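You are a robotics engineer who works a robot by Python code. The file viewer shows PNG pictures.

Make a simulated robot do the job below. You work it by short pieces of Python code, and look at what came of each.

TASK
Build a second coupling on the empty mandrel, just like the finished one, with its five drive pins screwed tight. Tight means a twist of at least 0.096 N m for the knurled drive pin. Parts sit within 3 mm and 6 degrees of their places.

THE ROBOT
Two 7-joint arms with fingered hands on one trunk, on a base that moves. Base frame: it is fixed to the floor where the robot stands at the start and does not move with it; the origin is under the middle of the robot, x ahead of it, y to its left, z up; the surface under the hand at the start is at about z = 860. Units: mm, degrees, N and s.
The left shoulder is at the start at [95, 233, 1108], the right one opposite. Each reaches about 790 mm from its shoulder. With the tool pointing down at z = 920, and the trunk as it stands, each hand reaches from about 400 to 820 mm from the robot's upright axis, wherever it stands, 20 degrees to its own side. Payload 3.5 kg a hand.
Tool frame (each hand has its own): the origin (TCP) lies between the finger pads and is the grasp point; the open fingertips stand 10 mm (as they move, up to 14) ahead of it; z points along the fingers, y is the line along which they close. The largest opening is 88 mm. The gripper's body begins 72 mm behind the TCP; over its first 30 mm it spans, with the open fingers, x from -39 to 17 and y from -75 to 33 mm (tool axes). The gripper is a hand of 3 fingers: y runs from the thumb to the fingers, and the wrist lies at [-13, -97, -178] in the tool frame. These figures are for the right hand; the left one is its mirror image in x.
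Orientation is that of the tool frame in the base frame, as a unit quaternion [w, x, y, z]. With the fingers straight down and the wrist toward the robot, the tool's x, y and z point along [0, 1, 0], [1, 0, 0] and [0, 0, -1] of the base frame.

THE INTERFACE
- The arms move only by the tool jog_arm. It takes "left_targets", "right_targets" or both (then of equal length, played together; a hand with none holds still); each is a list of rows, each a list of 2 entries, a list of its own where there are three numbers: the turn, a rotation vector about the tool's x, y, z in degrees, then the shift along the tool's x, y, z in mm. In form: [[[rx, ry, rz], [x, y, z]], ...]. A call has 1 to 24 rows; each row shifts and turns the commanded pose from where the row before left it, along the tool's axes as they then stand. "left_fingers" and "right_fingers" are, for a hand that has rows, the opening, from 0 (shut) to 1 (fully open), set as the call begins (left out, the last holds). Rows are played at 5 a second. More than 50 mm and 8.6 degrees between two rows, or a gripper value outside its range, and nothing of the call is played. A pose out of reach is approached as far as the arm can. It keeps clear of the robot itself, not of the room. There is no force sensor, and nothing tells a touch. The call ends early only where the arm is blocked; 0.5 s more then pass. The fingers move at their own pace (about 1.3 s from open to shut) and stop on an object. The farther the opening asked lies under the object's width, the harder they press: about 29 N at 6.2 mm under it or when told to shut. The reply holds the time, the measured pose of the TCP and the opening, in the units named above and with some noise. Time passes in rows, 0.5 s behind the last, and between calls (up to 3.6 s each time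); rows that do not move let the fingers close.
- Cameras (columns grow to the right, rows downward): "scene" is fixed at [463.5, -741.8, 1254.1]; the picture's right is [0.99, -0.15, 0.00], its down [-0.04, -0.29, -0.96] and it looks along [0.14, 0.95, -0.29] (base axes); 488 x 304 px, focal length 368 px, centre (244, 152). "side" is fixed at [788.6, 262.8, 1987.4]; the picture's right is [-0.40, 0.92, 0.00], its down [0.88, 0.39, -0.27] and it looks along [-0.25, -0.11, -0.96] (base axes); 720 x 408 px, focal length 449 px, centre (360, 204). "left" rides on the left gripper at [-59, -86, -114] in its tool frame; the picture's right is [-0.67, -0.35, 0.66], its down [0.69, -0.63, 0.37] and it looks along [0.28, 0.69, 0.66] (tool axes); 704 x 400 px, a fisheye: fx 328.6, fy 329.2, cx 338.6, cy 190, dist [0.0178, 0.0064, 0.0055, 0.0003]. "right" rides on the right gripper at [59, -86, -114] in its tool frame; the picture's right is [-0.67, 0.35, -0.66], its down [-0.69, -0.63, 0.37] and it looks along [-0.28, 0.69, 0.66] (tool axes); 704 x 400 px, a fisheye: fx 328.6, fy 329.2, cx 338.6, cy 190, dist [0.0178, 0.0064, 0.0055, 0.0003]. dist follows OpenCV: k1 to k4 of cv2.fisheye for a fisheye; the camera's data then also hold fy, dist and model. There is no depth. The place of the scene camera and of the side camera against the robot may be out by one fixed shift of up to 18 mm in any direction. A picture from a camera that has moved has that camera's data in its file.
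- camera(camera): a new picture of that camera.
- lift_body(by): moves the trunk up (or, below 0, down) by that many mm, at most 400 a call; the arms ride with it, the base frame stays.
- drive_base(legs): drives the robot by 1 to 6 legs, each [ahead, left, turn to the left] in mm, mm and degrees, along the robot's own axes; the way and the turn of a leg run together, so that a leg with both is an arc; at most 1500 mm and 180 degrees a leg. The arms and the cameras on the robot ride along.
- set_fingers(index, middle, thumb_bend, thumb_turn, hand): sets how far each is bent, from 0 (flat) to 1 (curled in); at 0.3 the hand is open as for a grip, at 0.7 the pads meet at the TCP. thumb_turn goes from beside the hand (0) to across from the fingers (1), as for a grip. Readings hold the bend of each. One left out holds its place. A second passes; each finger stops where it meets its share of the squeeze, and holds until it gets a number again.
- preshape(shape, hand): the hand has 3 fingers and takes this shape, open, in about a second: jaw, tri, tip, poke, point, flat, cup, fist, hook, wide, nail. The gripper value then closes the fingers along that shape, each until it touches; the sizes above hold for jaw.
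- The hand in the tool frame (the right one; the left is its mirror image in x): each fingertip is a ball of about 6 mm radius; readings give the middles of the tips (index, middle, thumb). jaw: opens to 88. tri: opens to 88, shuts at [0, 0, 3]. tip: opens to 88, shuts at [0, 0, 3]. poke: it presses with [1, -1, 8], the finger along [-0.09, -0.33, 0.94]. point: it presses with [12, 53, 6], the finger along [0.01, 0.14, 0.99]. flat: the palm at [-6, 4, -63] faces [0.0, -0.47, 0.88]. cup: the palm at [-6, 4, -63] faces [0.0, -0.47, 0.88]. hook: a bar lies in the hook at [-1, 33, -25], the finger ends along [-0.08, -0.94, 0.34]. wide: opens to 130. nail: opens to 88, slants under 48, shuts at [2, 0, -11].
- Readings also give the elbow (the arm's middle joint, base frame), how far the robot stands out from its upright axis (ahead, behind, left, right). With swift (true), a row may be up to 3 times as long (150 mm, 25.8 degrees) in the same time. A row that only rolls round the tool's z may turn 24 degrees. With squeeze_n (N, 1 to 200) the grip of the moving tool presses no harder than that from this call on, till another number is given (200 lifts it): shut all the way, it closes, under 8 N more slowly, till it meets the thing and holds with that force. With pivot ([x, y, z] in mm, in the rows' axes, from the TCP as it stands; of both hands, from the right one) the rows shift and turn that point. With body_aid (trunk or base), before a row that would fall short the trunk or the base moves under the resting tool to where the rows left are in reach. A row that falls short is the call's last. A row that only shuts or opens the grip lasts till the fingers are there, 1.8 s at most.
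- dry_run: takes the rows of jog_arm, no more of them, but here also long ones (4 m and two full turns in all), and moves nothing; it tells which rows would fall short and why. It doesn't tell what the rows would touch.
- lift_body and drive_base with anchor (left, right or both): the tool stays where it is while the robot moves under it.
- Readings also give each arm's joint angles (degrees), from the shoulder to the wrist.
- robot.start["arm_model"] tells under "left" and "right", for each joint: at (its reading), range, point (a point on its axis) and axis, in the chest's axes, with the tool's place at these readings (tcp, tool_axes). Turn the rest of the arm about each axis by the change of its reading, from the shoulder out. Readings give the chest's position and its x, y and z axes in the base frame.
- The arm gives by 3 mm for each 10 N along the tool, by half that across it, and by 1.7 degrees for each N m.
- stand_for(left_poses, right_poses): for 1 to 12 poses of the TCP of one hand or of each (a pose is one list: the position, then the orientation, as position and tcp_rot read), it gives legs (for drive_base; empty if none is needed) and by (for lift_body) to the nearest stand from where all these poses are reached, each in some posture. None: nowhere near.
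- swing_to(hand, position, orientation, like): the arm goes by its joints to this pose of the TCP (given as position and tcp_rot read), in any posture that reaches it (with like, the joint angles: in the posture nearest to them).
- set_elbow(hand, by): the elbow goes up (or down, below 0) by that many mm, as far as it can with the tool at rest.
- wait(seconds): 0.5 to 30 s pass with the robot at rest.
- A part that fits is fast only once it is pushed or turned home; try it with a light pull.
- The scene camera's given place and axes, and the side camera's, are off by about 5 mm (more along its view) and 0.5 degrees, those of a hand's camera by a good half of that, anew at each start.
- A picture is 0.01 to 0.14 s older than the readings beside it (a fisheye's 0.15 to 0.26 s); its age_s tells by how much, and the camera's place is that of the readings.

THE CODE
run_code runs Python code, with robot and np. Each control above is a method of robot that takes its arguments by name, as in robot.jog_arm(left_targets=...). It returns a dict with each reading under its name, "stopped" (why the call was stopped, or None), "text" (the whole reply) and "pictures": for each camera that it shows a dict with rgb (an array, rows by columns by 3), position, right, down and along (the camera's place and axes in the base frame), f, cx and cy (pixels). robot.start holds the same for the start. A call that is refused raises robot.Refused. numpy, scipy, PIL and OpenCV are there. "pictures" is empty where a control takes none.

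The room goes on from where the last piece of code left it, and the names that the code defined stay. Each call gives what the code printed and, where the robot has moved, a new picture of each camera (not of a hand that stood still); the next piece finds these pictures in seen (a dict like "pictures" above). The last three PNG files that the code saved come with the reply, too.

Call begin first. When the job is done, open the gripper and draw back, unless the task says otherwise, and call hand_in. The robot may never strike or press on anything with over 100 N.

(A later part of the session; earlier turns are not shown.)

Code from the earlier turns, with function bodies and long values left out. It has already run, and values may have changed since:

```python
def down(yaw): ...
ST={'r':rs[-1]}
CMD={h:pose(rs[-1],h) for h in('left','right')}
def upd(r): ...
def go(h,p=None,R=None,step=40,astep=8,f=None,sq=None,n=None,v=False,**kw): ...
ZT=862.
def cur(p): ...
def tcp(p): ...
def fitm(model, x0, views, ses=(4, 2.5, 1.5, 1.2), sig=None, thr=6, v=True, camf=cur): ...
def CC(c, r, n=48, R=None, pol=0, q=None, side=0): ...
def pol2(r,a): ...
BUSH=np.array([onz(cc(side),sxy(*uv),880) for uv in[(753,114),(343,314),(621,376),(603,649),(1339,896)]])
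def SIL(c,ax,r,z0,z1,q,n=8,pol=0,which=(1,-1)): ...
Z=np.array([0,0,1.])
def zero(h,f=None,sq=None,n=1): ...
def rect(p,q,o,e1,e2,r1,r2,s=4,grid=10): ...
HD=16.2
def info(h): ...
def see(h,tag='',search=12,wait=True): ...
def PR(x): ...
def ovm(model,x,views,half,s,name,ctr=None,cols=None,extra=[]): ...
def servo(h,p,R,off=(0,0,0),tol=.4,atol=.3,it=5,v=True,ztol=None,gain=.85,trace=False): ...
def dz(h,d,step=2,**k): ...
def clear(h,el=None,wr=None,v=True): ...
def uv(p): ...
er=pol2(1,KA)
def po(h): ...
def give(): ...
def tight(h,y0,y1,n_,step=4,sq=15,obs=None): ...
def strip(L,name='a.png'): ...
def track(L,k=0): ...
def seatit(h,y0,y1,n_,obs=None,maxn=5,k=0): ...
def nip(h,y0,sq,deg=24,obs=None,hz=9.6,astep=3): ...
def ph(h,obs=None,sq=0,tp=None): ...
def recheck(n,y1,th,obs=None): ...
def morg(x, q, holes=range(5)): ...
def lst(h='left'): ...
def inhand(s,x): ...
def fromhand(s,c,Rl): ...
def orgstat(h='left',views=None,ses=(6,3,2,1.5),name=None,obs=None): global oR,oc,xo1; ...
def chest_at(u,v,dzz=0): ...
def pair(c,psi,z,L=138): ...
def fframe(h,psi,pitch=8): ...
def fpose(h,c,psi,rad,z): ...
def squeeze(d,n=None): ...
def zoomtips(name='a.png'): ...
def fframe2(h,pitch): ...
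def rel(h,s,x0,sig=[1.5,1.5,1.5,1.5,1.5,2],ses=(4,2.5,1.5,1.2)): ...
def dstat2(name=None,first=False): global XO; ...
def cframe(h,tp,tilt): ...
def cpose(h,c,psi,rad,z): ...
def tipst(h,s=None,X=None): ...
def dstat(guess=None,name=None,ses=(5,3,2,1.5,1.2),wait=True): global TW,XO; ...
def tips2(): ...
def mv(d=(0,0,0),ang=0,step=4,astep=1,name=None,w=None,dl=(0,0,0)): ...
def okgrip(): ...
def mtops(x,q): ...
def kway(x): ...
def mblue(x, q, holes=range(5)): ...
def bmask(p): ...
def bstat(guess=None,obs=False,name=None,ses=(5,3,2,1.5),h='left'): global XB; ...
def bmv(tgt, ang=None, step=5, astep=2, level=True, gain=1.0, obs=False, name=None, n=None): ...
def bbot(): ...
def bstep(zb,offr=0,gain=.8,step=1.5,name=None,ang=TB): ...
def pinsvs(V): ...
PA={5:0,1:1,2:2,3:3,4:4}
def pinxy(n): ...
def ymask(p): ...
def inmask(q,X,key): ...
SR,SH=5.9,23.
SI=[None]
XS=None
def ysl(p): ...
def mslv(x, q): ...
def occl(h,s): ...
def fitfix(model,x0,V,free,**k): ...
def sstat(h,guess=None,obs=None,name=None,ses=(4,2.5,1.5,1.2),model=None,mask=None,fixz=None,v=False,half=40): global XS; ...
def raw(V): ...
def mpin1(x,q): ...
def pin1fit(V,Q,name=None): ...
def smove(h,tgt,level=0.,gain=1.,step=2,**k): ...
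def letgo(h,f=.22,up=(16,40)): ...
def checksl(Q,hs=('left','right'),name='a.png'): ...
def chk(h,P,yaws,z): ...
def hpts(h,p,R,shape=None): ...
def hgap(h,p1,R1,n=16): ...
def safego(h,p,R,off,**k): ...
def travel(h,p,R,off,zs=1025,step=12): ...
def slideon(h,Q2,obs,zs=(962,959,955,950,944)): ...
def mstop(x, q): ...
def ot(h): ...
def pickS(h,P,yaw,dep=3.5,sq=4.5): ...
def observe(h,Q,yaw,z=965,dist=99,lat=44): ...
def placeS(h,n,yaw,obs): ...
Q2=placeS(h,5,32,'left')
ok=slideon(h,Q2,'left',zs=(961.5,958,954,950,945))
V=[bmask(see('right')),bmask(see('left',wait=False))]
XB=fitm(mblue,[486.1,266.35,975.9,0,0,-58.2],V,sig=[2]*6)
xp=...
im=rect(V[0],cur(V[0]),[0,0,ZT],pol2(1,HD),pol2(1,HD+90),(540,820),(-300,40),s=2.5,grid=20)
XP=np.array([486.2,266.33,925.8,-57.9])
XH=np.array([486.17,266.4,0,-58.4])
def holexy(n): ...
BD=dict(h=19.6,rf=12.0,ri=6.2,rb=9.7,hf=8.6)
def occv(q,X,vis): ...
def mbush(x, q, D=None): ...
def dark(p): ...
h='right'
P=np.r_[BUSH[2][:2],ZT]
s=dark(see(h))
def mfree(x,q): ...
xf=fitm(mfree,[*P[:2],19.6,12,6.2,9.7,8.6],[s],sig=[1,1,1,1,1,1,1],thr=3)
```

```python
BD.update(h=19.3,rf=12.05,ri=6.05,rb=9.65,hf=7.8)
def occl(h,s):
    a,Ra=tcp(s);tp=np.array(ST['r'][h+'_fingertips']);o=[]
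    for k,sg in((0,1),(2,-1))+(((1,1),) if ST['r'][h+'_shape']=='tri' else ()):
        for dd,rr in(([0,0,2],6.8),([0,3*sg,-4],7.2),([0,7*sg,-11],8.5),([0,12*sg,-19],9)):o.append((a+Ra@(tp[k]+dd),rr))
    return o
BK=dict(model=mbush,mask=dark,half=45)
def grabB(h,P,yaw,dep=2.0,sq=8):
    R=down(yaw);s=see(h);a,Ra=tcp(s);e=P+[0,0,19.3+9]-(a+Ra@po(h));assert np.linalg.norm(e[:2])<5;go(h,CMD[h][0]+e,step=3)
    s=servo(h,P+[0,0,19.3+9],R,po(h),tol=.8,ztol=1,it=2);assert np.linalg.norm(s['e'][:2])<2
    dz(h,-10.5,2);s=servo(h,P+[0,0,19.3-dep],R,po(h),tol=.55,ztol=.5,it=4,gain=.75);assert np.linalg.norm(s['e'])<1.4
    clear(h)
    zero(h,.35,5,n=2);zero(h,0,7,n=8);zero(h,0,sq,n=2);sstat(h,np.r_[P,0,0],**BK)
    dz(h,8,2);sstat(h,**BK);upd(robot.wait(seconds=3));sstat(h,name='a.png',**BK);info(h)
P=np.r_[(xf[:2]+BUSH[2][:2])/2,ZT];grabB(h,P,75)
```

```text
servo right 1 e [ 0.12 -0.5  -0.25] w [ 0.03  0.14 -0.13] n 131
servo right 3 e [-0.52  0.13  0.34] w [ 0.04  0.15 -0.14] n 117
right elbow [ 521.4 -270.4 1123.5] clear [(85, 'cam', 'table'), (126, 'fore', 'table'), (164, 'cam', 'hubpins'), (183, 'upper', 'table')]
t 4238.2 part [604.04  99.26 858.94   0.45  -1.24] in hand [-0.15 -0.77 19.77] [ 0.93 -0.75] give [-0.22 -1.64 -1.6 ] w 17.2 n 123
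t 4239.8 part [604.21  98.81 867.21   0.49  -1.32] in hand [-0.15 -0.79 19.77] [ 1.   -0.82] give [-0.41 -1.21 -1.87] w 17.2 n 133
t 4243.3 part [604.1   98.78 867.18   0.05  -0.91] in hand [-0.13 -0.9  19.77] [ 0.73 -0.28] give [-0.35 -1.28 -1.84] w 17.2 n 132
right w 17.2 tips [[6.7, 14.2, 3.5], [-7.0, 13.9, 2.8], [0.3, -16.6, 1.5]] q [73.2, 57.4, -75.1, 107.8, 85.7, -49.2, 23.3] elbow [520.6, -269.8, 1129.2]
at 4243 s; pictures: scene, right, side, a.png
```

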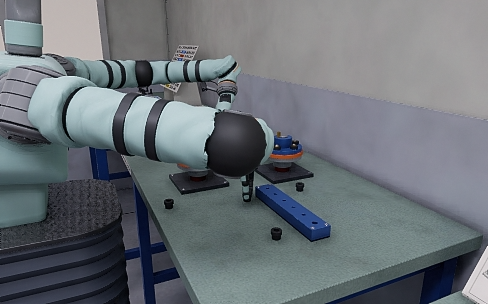

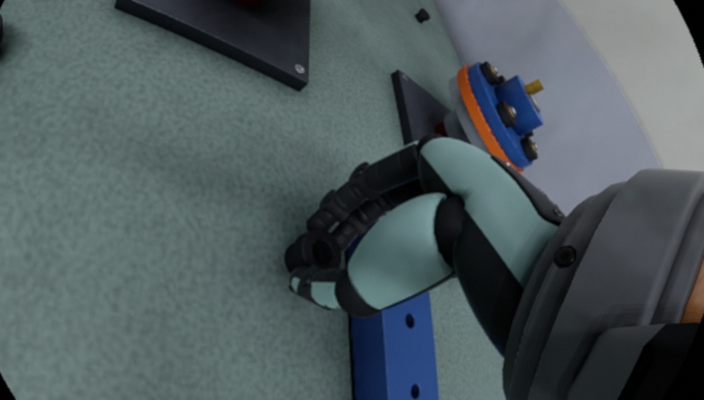

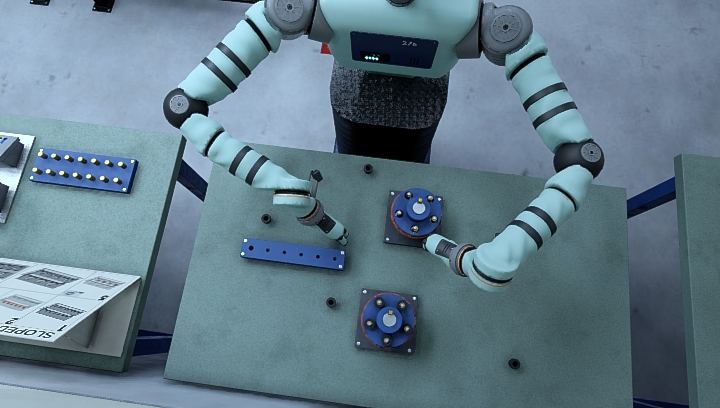

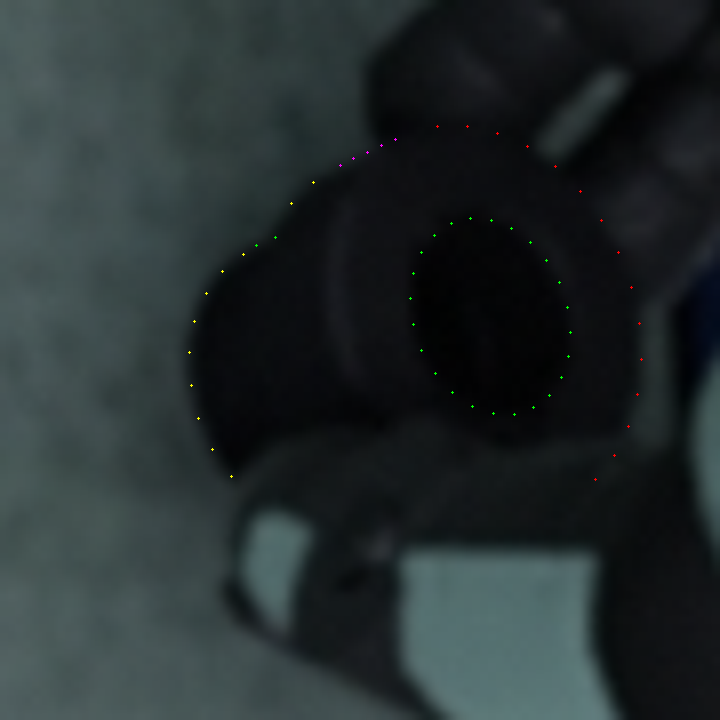

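```python
def aimB(n): return .45*pinxy(n)+.55*holexy(n)
def placeB(h,n,yaw,obs):
    Q=aimB(n);travel(h,Q+[0,0,962+17+22],down(yaw),po(h),zs=1025);clear(h);info(h)
    V=sstat(h,obs=obs,name='a.png',**BK)
    V=smove(h,Q+[0,0,970],level=.8,obs=obs,**BK)
    for i in range(5):
        e=np.linalg.norm(XS[:2]-Q[:2])
        if i and e<.5:break
        V=smove(h,Q+[0,0,max(965.5-i*.8,962.5)],gain=.85,obs=obs,name='b.png',**BK)
    print('err',XS[:2]-Q[:2]);return Q
Q2=placeB(h,5,32,'left')
```

```text
right elbow [ 532.9  -96.3 1261.2] clear [(116, 'cam', 'key'), (130, 'cam', 'blue'), (131, 'cam', 'mandrel'), (135, 'cam', 'hubpins')]
right w 17.6 tips [[8.7, 14.2, 2.9], [-7.2, 14.0, 3.9], [0.2, -15.9, 1.7]] q [111.6, 32.8, -87.8, 113.2, 88.8, -87.4, 121.7] elbow [532.9, -96.3, 1261.2]
t 4251.7 part [509.41 230.05 986.13   1.53   0.43] in hand [ 0.02 -0.43 19.4 ] [-1.52 -0.48] give [-0.84 -1.53 -1.53] w 17.6 n 161
t 4254.2 part [509.27 229.52 968.13   0.02   0.79] in hand [ 0.17 -0.64 19.52] [-1.6   0.12] give [-1.05 -2.04  0.22] w 17.6 n 139
t 4255.5 part [508.58 230.55 966.23   0.18   0.19] in hand [ 0.65 -0.66 19.59] [-1.41 -0.48] give [-0.55 -3.12 -0.59] w 17.6 n 139
t 4256.8 part [509.56 228.26 965.07   0.19   0.92] in hand [ 0.83 -0.88 19.51] [-1.81  0.14] give [-1.14 -2.1  -0.88] w 17.6 n 136
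t 4257.7 part [509.2  228.62 963.5   -0.18   1.15] in hand [ 0.84 -0.97 19.54] [-1.61  0.52] give [-1.02 -1.88 -0.51] w 17.6 n 134
err [-0.18 -0.38]
at 4258 s; pictures: scene, right, side, a.png, b.png
```

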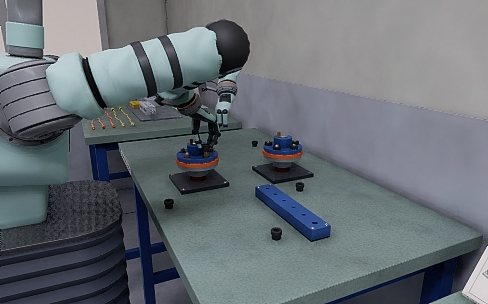

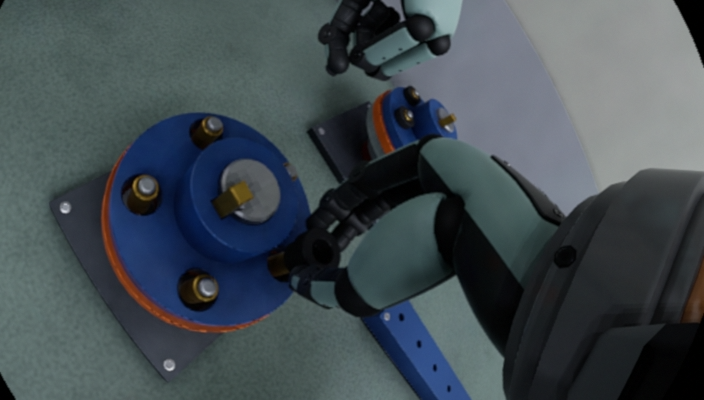

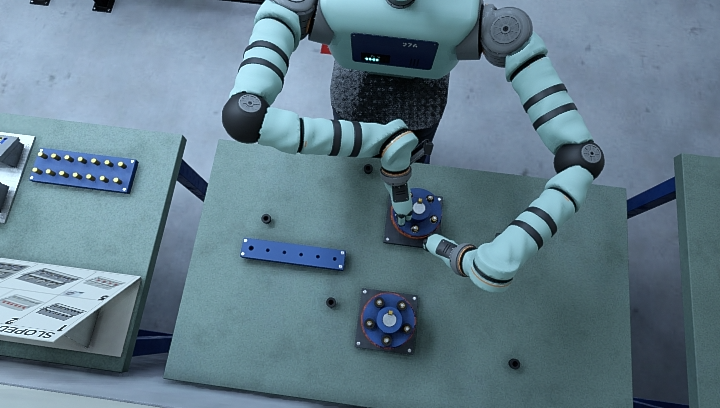

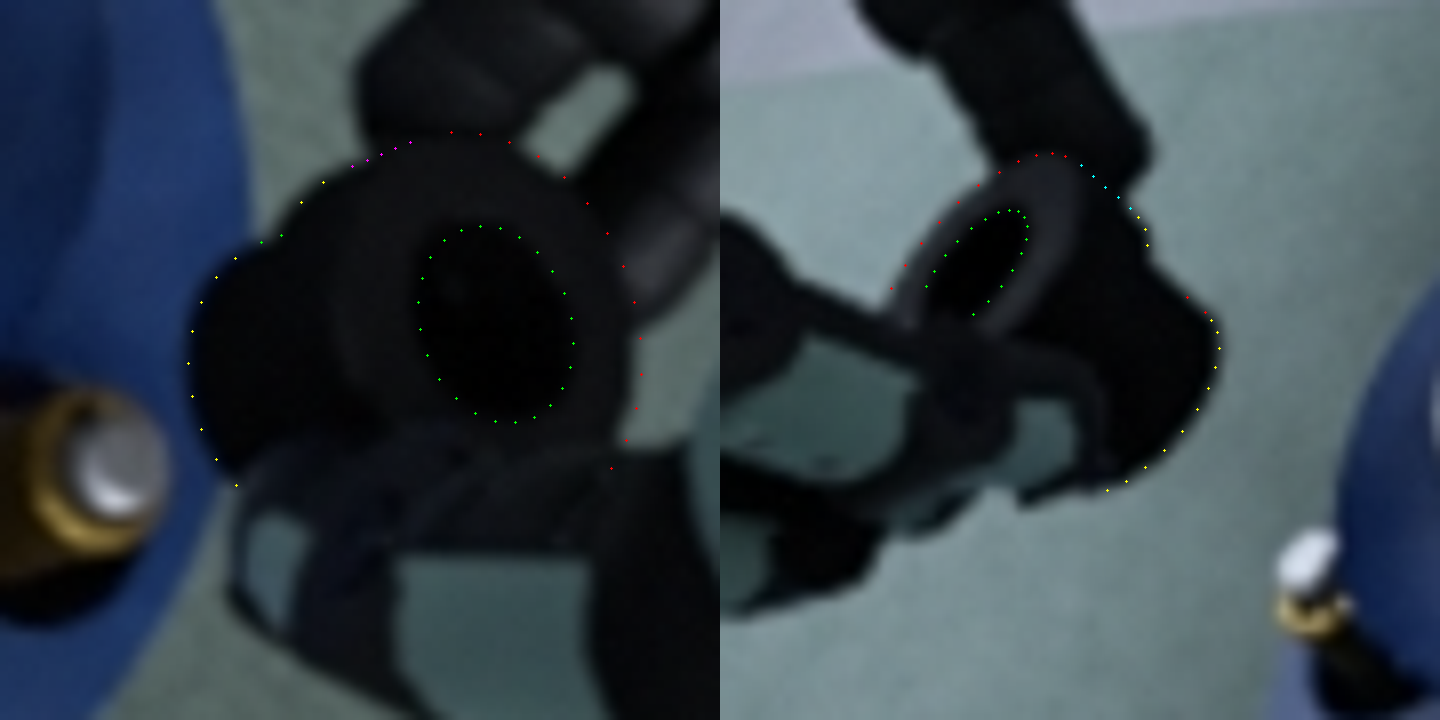

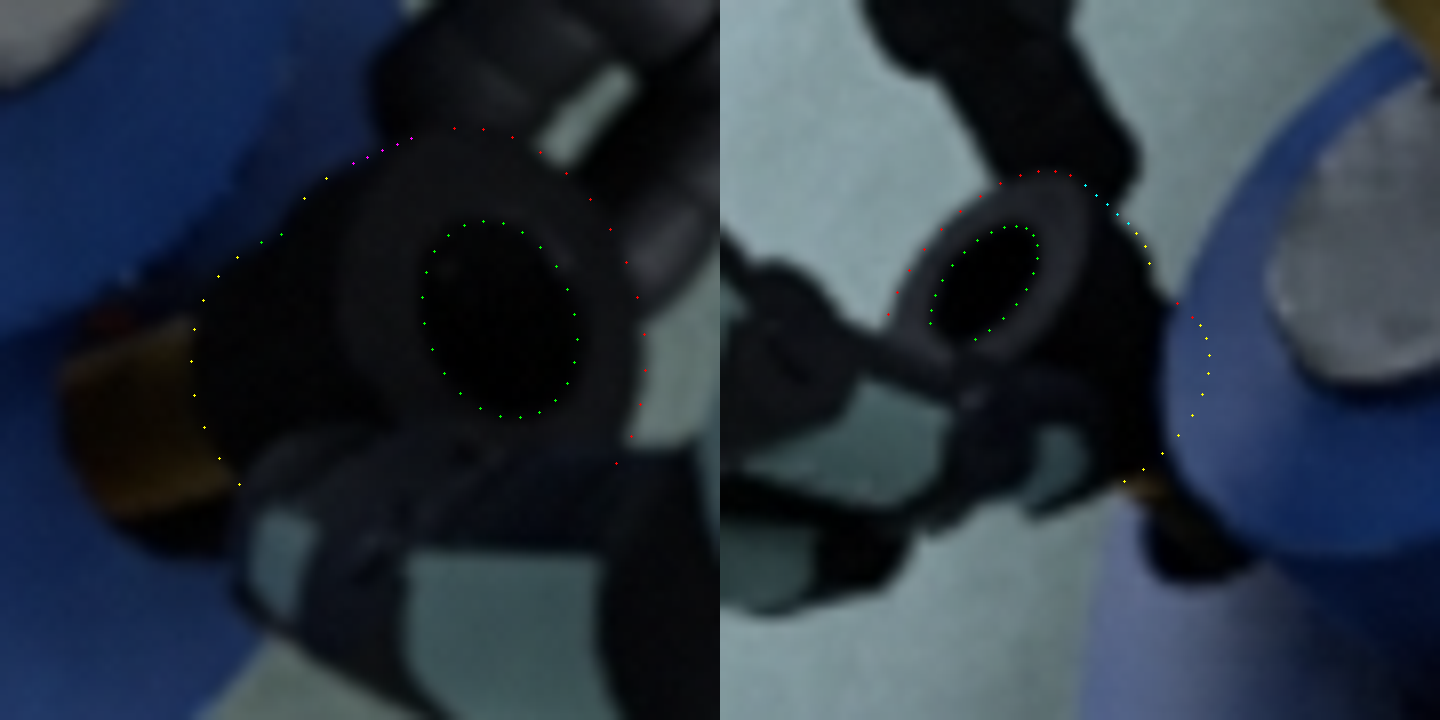

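```python
def occv(q,X,vis):
    for Cc,rr in q.get('occ',[]):
        d=q['position']-X;L=np.linalg.norm(d,axis=1);d=d/L[:,None];t=np.clip(((Cc-X)*d).sum(1),0,L);vis=vis&~((np.linalg.norm(X+t[:,None]*d-Cc,axis=1)<rr)&(t>1))
    if np.linalg.norm(X[0,:2]-XH[:2])<80 and X[0,2]>930:
        d=q['position']-X
        for cc_,rr,zt in((XH[:2],30,977.5),(XH[:2],17,983),(XH[:2]+15*er[:2],7.5,995)):
            T_=np.clip((zt-X[:,2])/d[:,2],0,1);Y=X[None]+(np.linspace(0,1,16)[:,None]*T_[None])[...,None]*d[None]
            vis=vis&~((np.linalg.norm(Y[...,:2]-cc_,axis=2).min(0)<rr)&(T_>0))
        vis=vis&(X[:,2]>948.6)
    return vis
V=sstat(h,obs='left',name='a.png',**BK)
def slideB(h,n,obs,zs):
    for z in zs:
        if z>XS[2]-.6:continue
        Q=(pinxy(n)*.75+holexy(n)*.25) if z>953 else aimB(n)
        z0=SI[0][0][2];ref=XS[:3]+(12 if XS[2]<956.5 else 0)*PR(XS)[:,2];e=(Q-ref)[:2]
        V=smove(h,np.r_[XS[:2]+e*.65,z],step=1.2,obs=obs,name='b.png',**BK);print('      off',XS[:2]-Q[:2])
        if XS[2]-z>2.0 or np.hypot(*XS[3:5])>6 or abs(SI[0][0][2]-z0)>1.3:print('HELD UP');return False
    return True
ok=slideB(h,5,'left',(961.5,960,957,954,950.5,947,943.5));print(ok)
```

```text
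t 4258.2 part [509.11 228.58 963.51  -0.31   1.65] in hand [ 0.85 -1.07 19.55] [-1.77  1.03] give [-1.02 -1.88 -0.53] w 17.6 n 134
t 4259.4 part [509.34 229.39 962.08   0.62   1.54] in hand [ 1.05 -0.97 19.49] [-2.48  0.43] give [-1.05 -2.15 -1.05] w 17.6 n 133
      off [-0.13  0.34]
t 4260.7 part [509.29 229.53 959.65   0.13   1.59] in hand [ 1.16 -1.02 19.46] [-2.11  0.73] give [-1.01 -2.45 -0.68] w 17.6 n 130
      off [-0.19  0.47]
t 4262.3 part [509.59 228.98 957.     1.03   0.88] in hand [ 1.13 -0.78 19.43] [-2.49 -0.35] give [-0.97 -2.1  -0.65] w 17.8 n 130
      off [ 0.11 -0.08]
t 4263.5 part [509.9  228.85 954.6    0.98   1.05] in hand [ 1.12 -0.86 19.47] [-2.54 -0.16] give [-1.41 -1.97 -1.3 ] w 17.8 n 124
      off [ 0.43 -0.2 ]
t 4265.0 part [509.04 228.9  950.86   1.86   0.7 ] in hand [ 1.55 -0.52 19.13] [-3.11 -0.86] give [-0.95 -1.23 -1.33] w 17.8 n 122
      off [-0.34 -0.1 ]
t 4266.4 part [508.75 229.16 946.69   0.73   2.2 ] in hand [ 1.01 -0.93 19.25] [-2.95  0.95] give [-0.62 -1.85 -1.12] w 17.8 n 120
      off [-0.62  0.15]
t 4267.7 part [508.52 229.57 943.23   2.28   2.47] in hand [ 1.29 -1.09 18.92] [-4.39  0.37] give [-0.56 -2.09 -0.53] w 17.8 n 118
      off [-0.86  0.56]
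True
at 4268 s; pictures: scene, right, side, a.png, b.png
```

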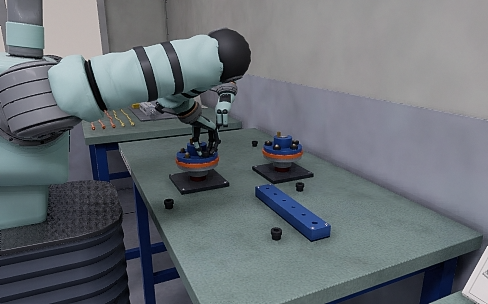

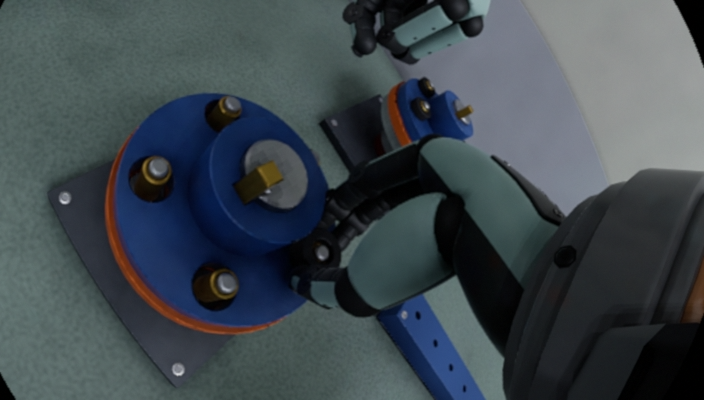

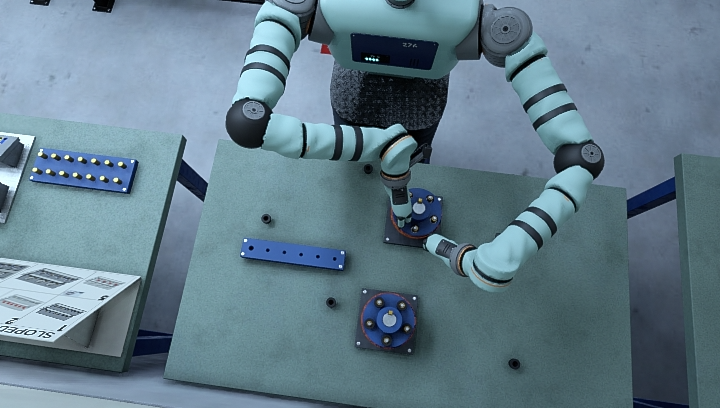

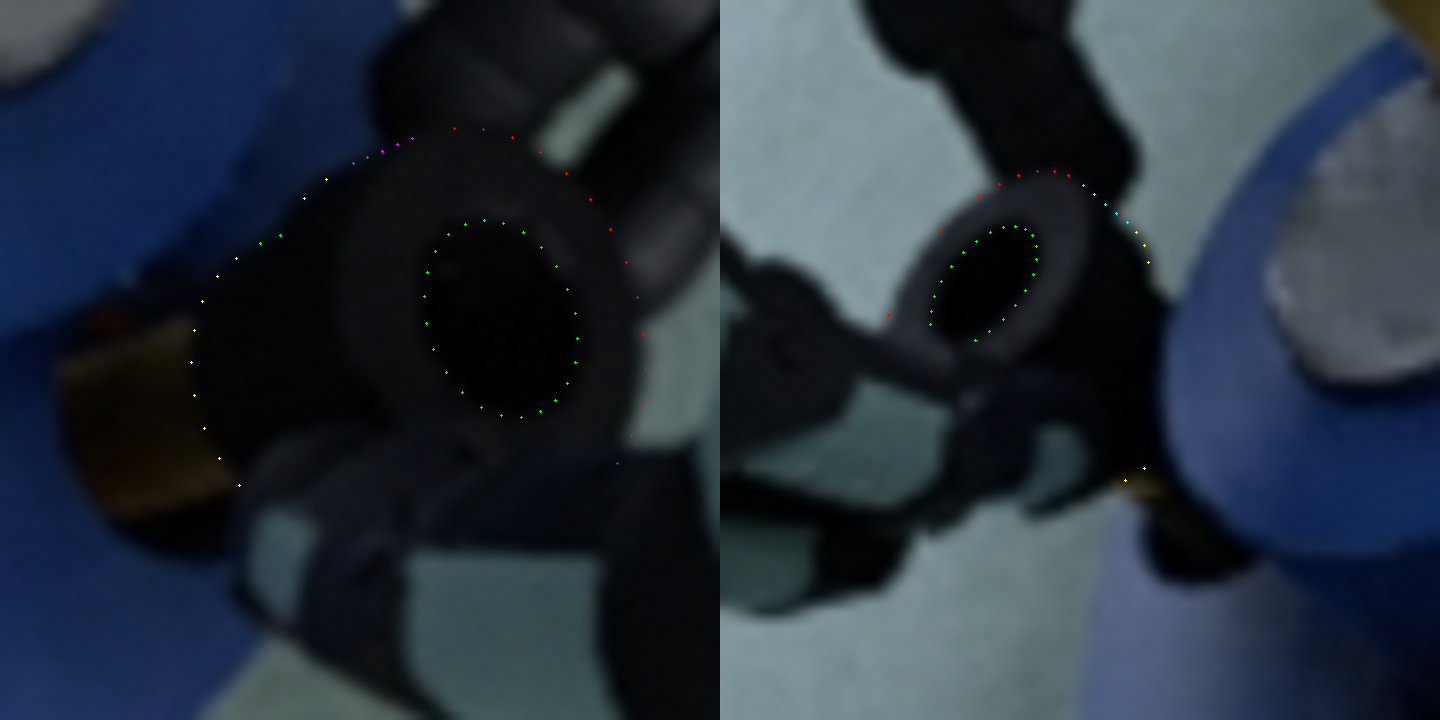

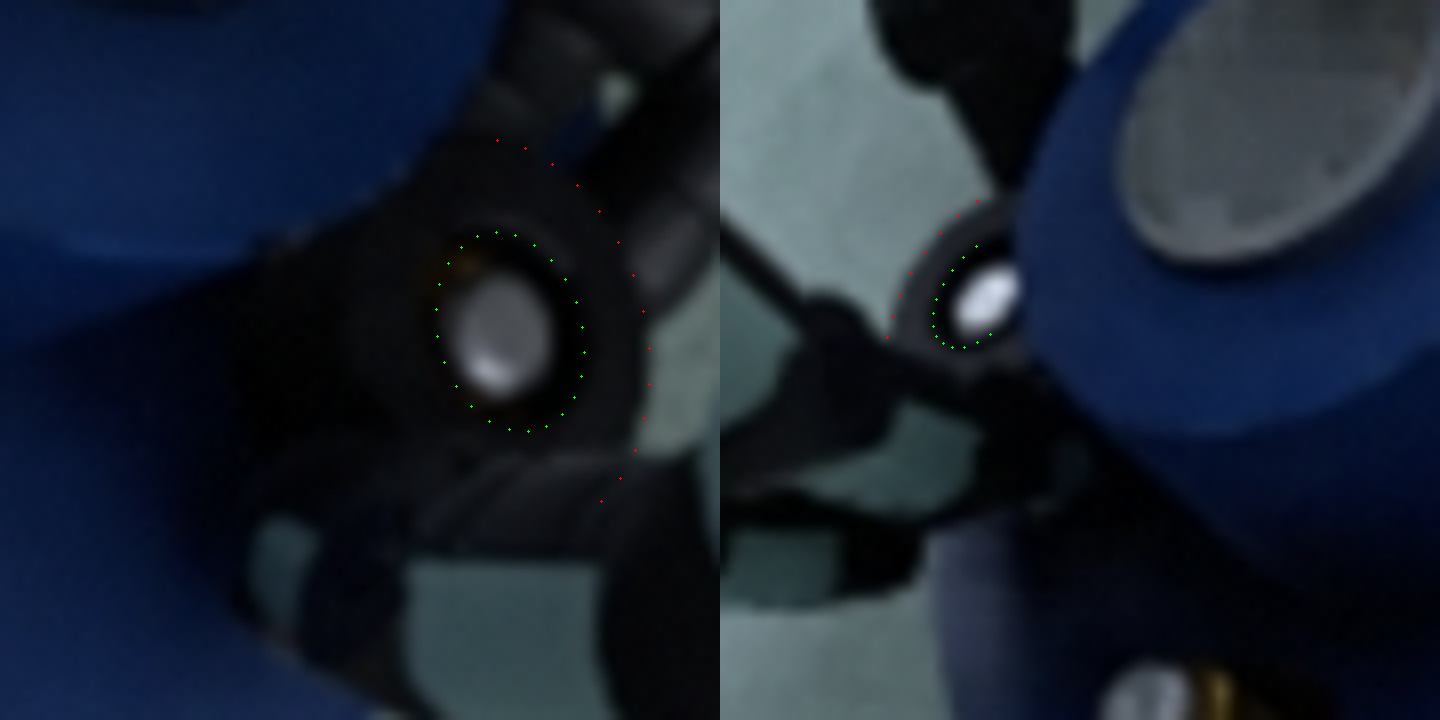

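```python
def mbtop(x,q):
    c=np.array(x[:3]);m=[CC(c-.2*Z,11.95,32,q=q,side=-1,pol=1)]+SIL(c,Z,12.05,-6.5,-1,q,6,pol=1)+[CC(c-7.6*Z,11.95,32,q=q,side=1,pol=1)]
    return [(X,T_,pl,occv(q,X,vis) if i<3 else vis&occv(q,X+[0,0,1.5],vis)) for i,(X,T_,pl,vis) in enumerate(m)]
def checkB(Q,hs=('left','right'),name='a.png',z0=956.5):
    V=[dark(see(k,wait=(i==0))) for i,k in enumerate(hs)];x=fitm(mbtop,[*Q[:2],z0],V,ses=(5,3,2,1.5),sig=[.25,.25,3],thr=3);ovm(mbtop,x,raw(V),36,10,name);return x
dz(h,-1.6,.8);zero(h,.36,5,n=4);dz(h,18,2.5);dz(h,40,7);checkB(Q2)
```

```text
fit [509.13 229.17 957.08] n 48 med 0.22 sd [0.12 0.09 0.17]
at 4274 s; pictures: scene, right, left, side, a.png
```

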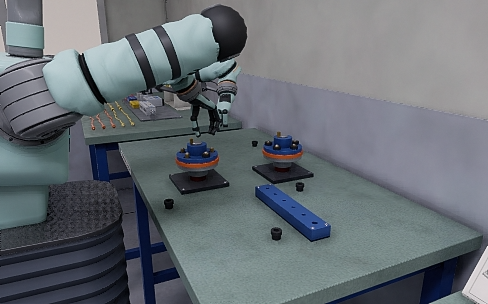

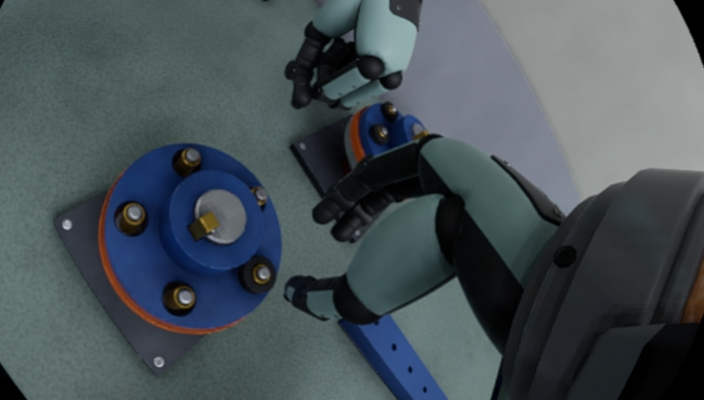

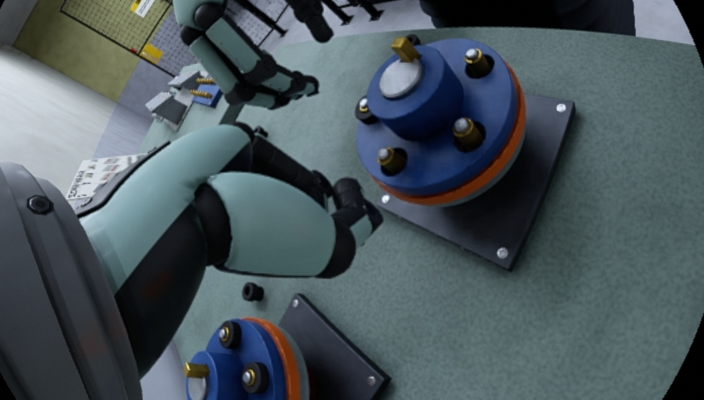

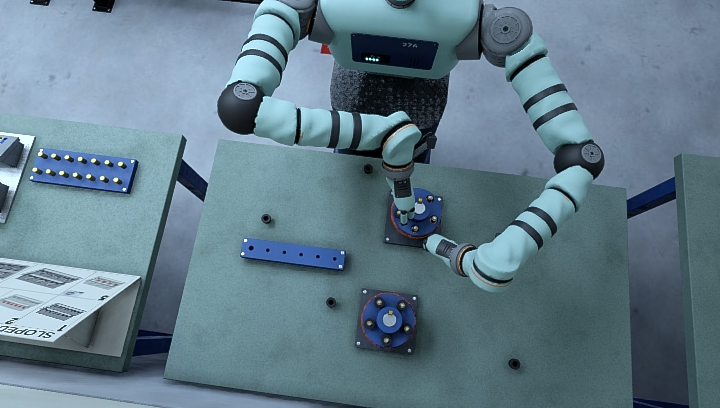

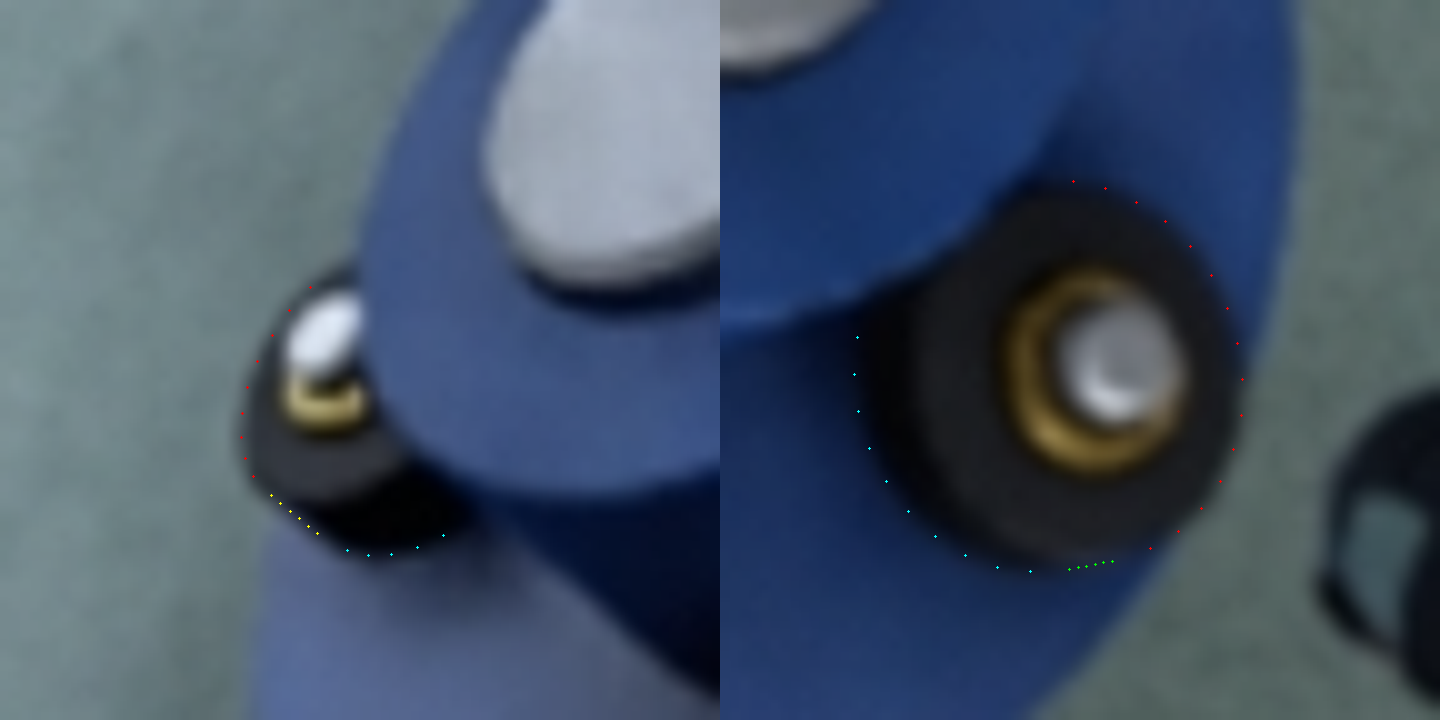

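```python
def pickB(h,P,yaw,tol=2.5):
    P=np.r_[P[:2],ZT];R=down(yaw)
    travel(h,[*P[:2],1025],R,po(h))
    if ST['r'][h+'_shape']!='tri':upd(robot.preshape(shape='tri',hand=h))
    zero(h,.48,8,n=3);travel(h,P+[0,0,20+45],R,po(h));assert clear(h)>25
    s=servo(h,P+[0,0,20+35],R,po(h),tol=1.5,ztol=2,it=2);assert s['n']>10 and np.linalg.norm(s['e'])<4
    dz(h,-15,4);s=dark(see(h))
    xs=fitfix(mbush,[*P,0,0],[s],[0,1],ses=(6,4,2.5,1.5),sig=[3,3,1,1,1],thr=3);ovm(mbush,xs,raw([s]),36,10,'c.png',ctr=P+[0,0,10]);assert np.linalg.norm(xs[:2]-P[:2])<tol
    grabB(h,np.r_[xs[:2],ZT],yaw)
    assert 13<ST['r'][h+'_gripper_width']<26
observe('left',pinxy(1),-42,z=985,dist=118)
pickB('right',BUSH[3],55)
```

```text
left elbow [ 149.   589.1 1201.2] clear [(159, 'cam', 'hubpins'), (168, 'cam', 'blue'), (171, 'cam', 'key'), (176, 'cam', 'mandrel')]
right elbow [ 545.2 -158.4 1136.1] clear [(128, 'cam', 'fin'), (132, 'cam', 'table'), (148, 'cam', 'finkey'), (165, 'cam', 'hubpins')]
servo right 2 e [1.22 1.05 0.9 ] w [ 0.12 -0.06  0.02] n 92
fit [761.47 159.98] n 69 med 0.23 sd [0.06 0.06]
servo right 1 e [ 0.53  0.24 -0.47] w [ 0.09 -0.05  0.01] n 78
servo right 2 e [ 0.34 -0.14  0.39] w [ 0.11 -0.05  0.01] n 68
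right elbow [ 542.7 -156.4 1111.9] clear [(85, 'cam', 'table'), (113, 'cam', 'fin'), (126, 'fore', 'table'), (144, 'cam', 'finkey')]
t 4309.6 part [760.06 159.76 858.94   0.19   2.42] in hand [ 0.59 -0.49 20.09] [-2.1   1.16] give [-0.79 -2.99 -0.19] w 17.4 n 72
t 4311.2 part [760.01 158.47 866.21   0.02   2.62] in hand [ 0.68 -0.62 20.09] [-2.17  1.4 ] give [-0.89 -1.76  0.54] w 17.4 n 80
t 4314.7 part [760.33 158.34 866.13   0.24   2.03] in hand [ 0.33 -0.53 20.09] [-1.82  0.88] give [-0.86 -1.76  0.62] w 17.3 n 79
right w 17.3 tips [[7.3, 14.0, 3.4], [-8.4, 13.8, 4.3], [0.4, -15.6, 2.1]] q [81.5, 36.8, -74.0, 64.1, 93.8, -51.4, 20.0] elbow [544.2, -157.7, 1113.3]
at 4315 s; pictures: scene, right, left, side, c.png, a.png
```

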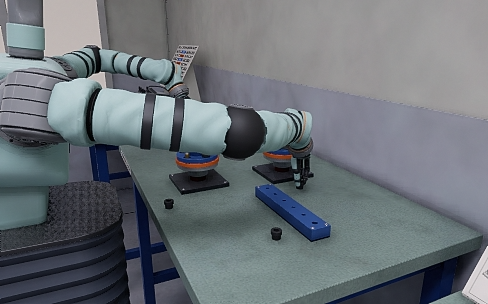

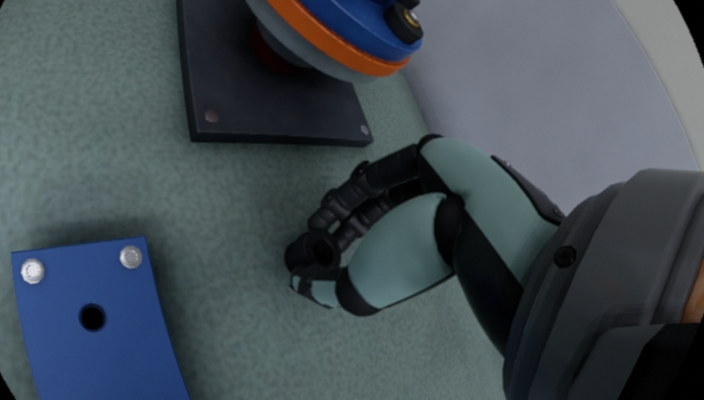

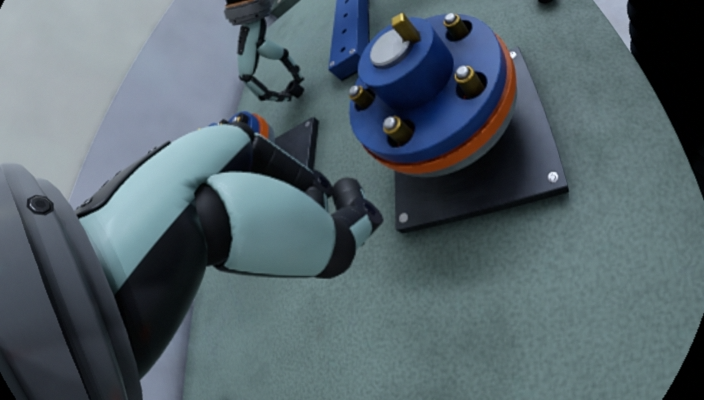

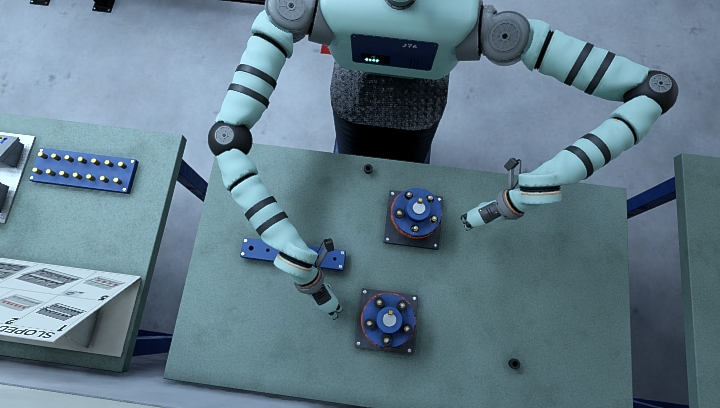

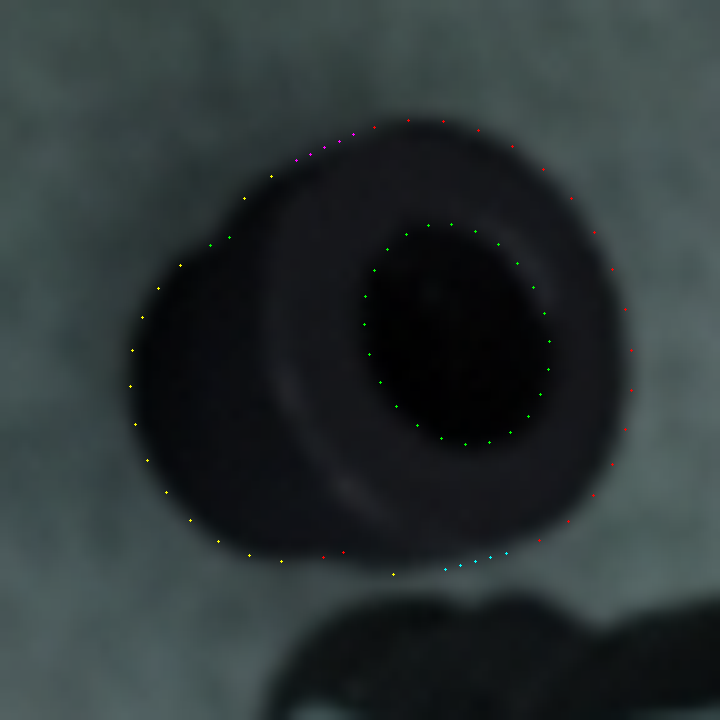

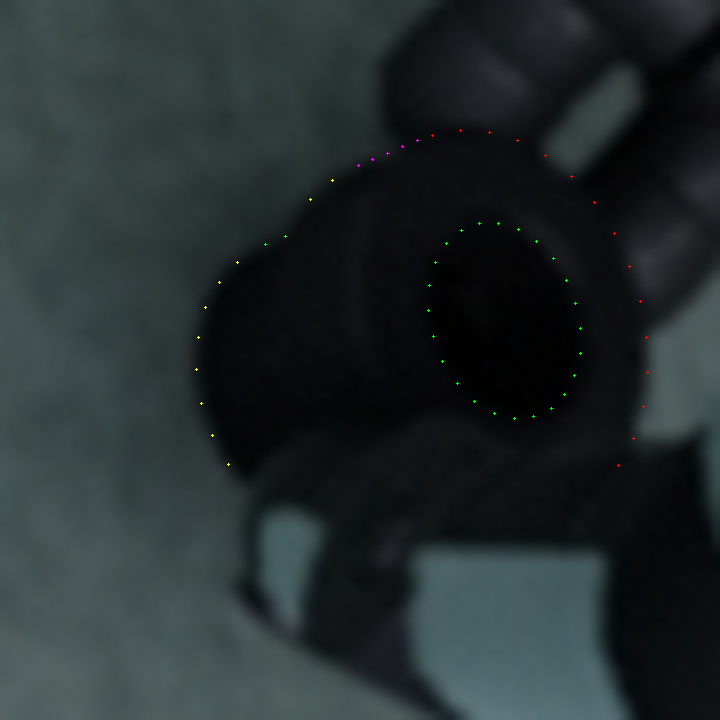

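```python
h='right';travel(h,[620,170,1025],down(75),po(h));info(h)
Q2=placeB(h,1,97,'left')
```

```text
right w 15.2 tips [[7.3, 14.0, 3.4], [-7.8, 12.7, 3.0], [-0.4, -16.0, 2.8]] q [91.5, 50.4, -68.7, 98.4, 106.1, -65.9, 28.0] elbow [543.8, -210.5, 1190.6]
right elbow [ 542.3 -104.5 1169.5] clear [(116, 'cam', 'key'), (124, 'cam', 'blue'), (125, 'cam', 'mandrel'), (131, 'cam', 'hubpins')]
right w 15.2 tips [[7.3, 14.0, 3.4], [-7.8, 12.7, 3.0], [-0.4, -16.0, 2.8]] q [93.5, 30.4, -69.5, 90.0, 109.2, -65.6, 14.9] elbow [542.3, -104.5, 1169.5]
t 4325.3 part [530.25 279.23 982.19   1.95   0.11] in hand [ 0.2  -0.41 20.18] [ 0.17 -2.08] give [-1.47 -3.33  1.64] w 15.2 n 128
t 4327.6 part [529.06 275.71 971.81   2.15  -0.32] in hand [ 0.15 -0.06 19.96] [ 0.51 -3.45] give [-1.57 -1.68  0.03] w 15.2 n 127
t 4329.3 part [527.42 276.81 964.7   -1.42   2.  ] in hand [ 1.19 -0.35 20.01] [-2.21 -0.17] give [-1.07 -2.19  0.78] w 15.8 n 124
t 4330.0 part [527.46 276.81 964.73  -1.38   2.52] in hand [ 1.13 -0.32 20.03] [-2.73 -0.27] give [ 0.18 -2.1   0.74] w 15.8 n 124
t 4330.9 part [529.97 277.17 965.08  -1.22   1.18] in hand [ 0.28 -0.25 20.11] [-1.39 -0.27] give [-0.27 -2.23 -0.53] w 15.8 n 123
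t 4332.0 part [529.86 277.05 962.45  -1.62   1.38] in hand [ 0.47 -0.57 20.09] [-1.62  0.09] give [-1.24 -2.7   0.16] w 15.8 n 121
t 4333.0 part [527.83 276.76 963.04  -0.82   1.83] in hand [ 1.19 -0.43 19.92] [-1.99 -0.75] give [-0.77 -2.5  -0.21] w 15.8 n 123
err [-1.05 -0.12]
at 4333 s; pictures: scene, right, side, a.png, b.png
```

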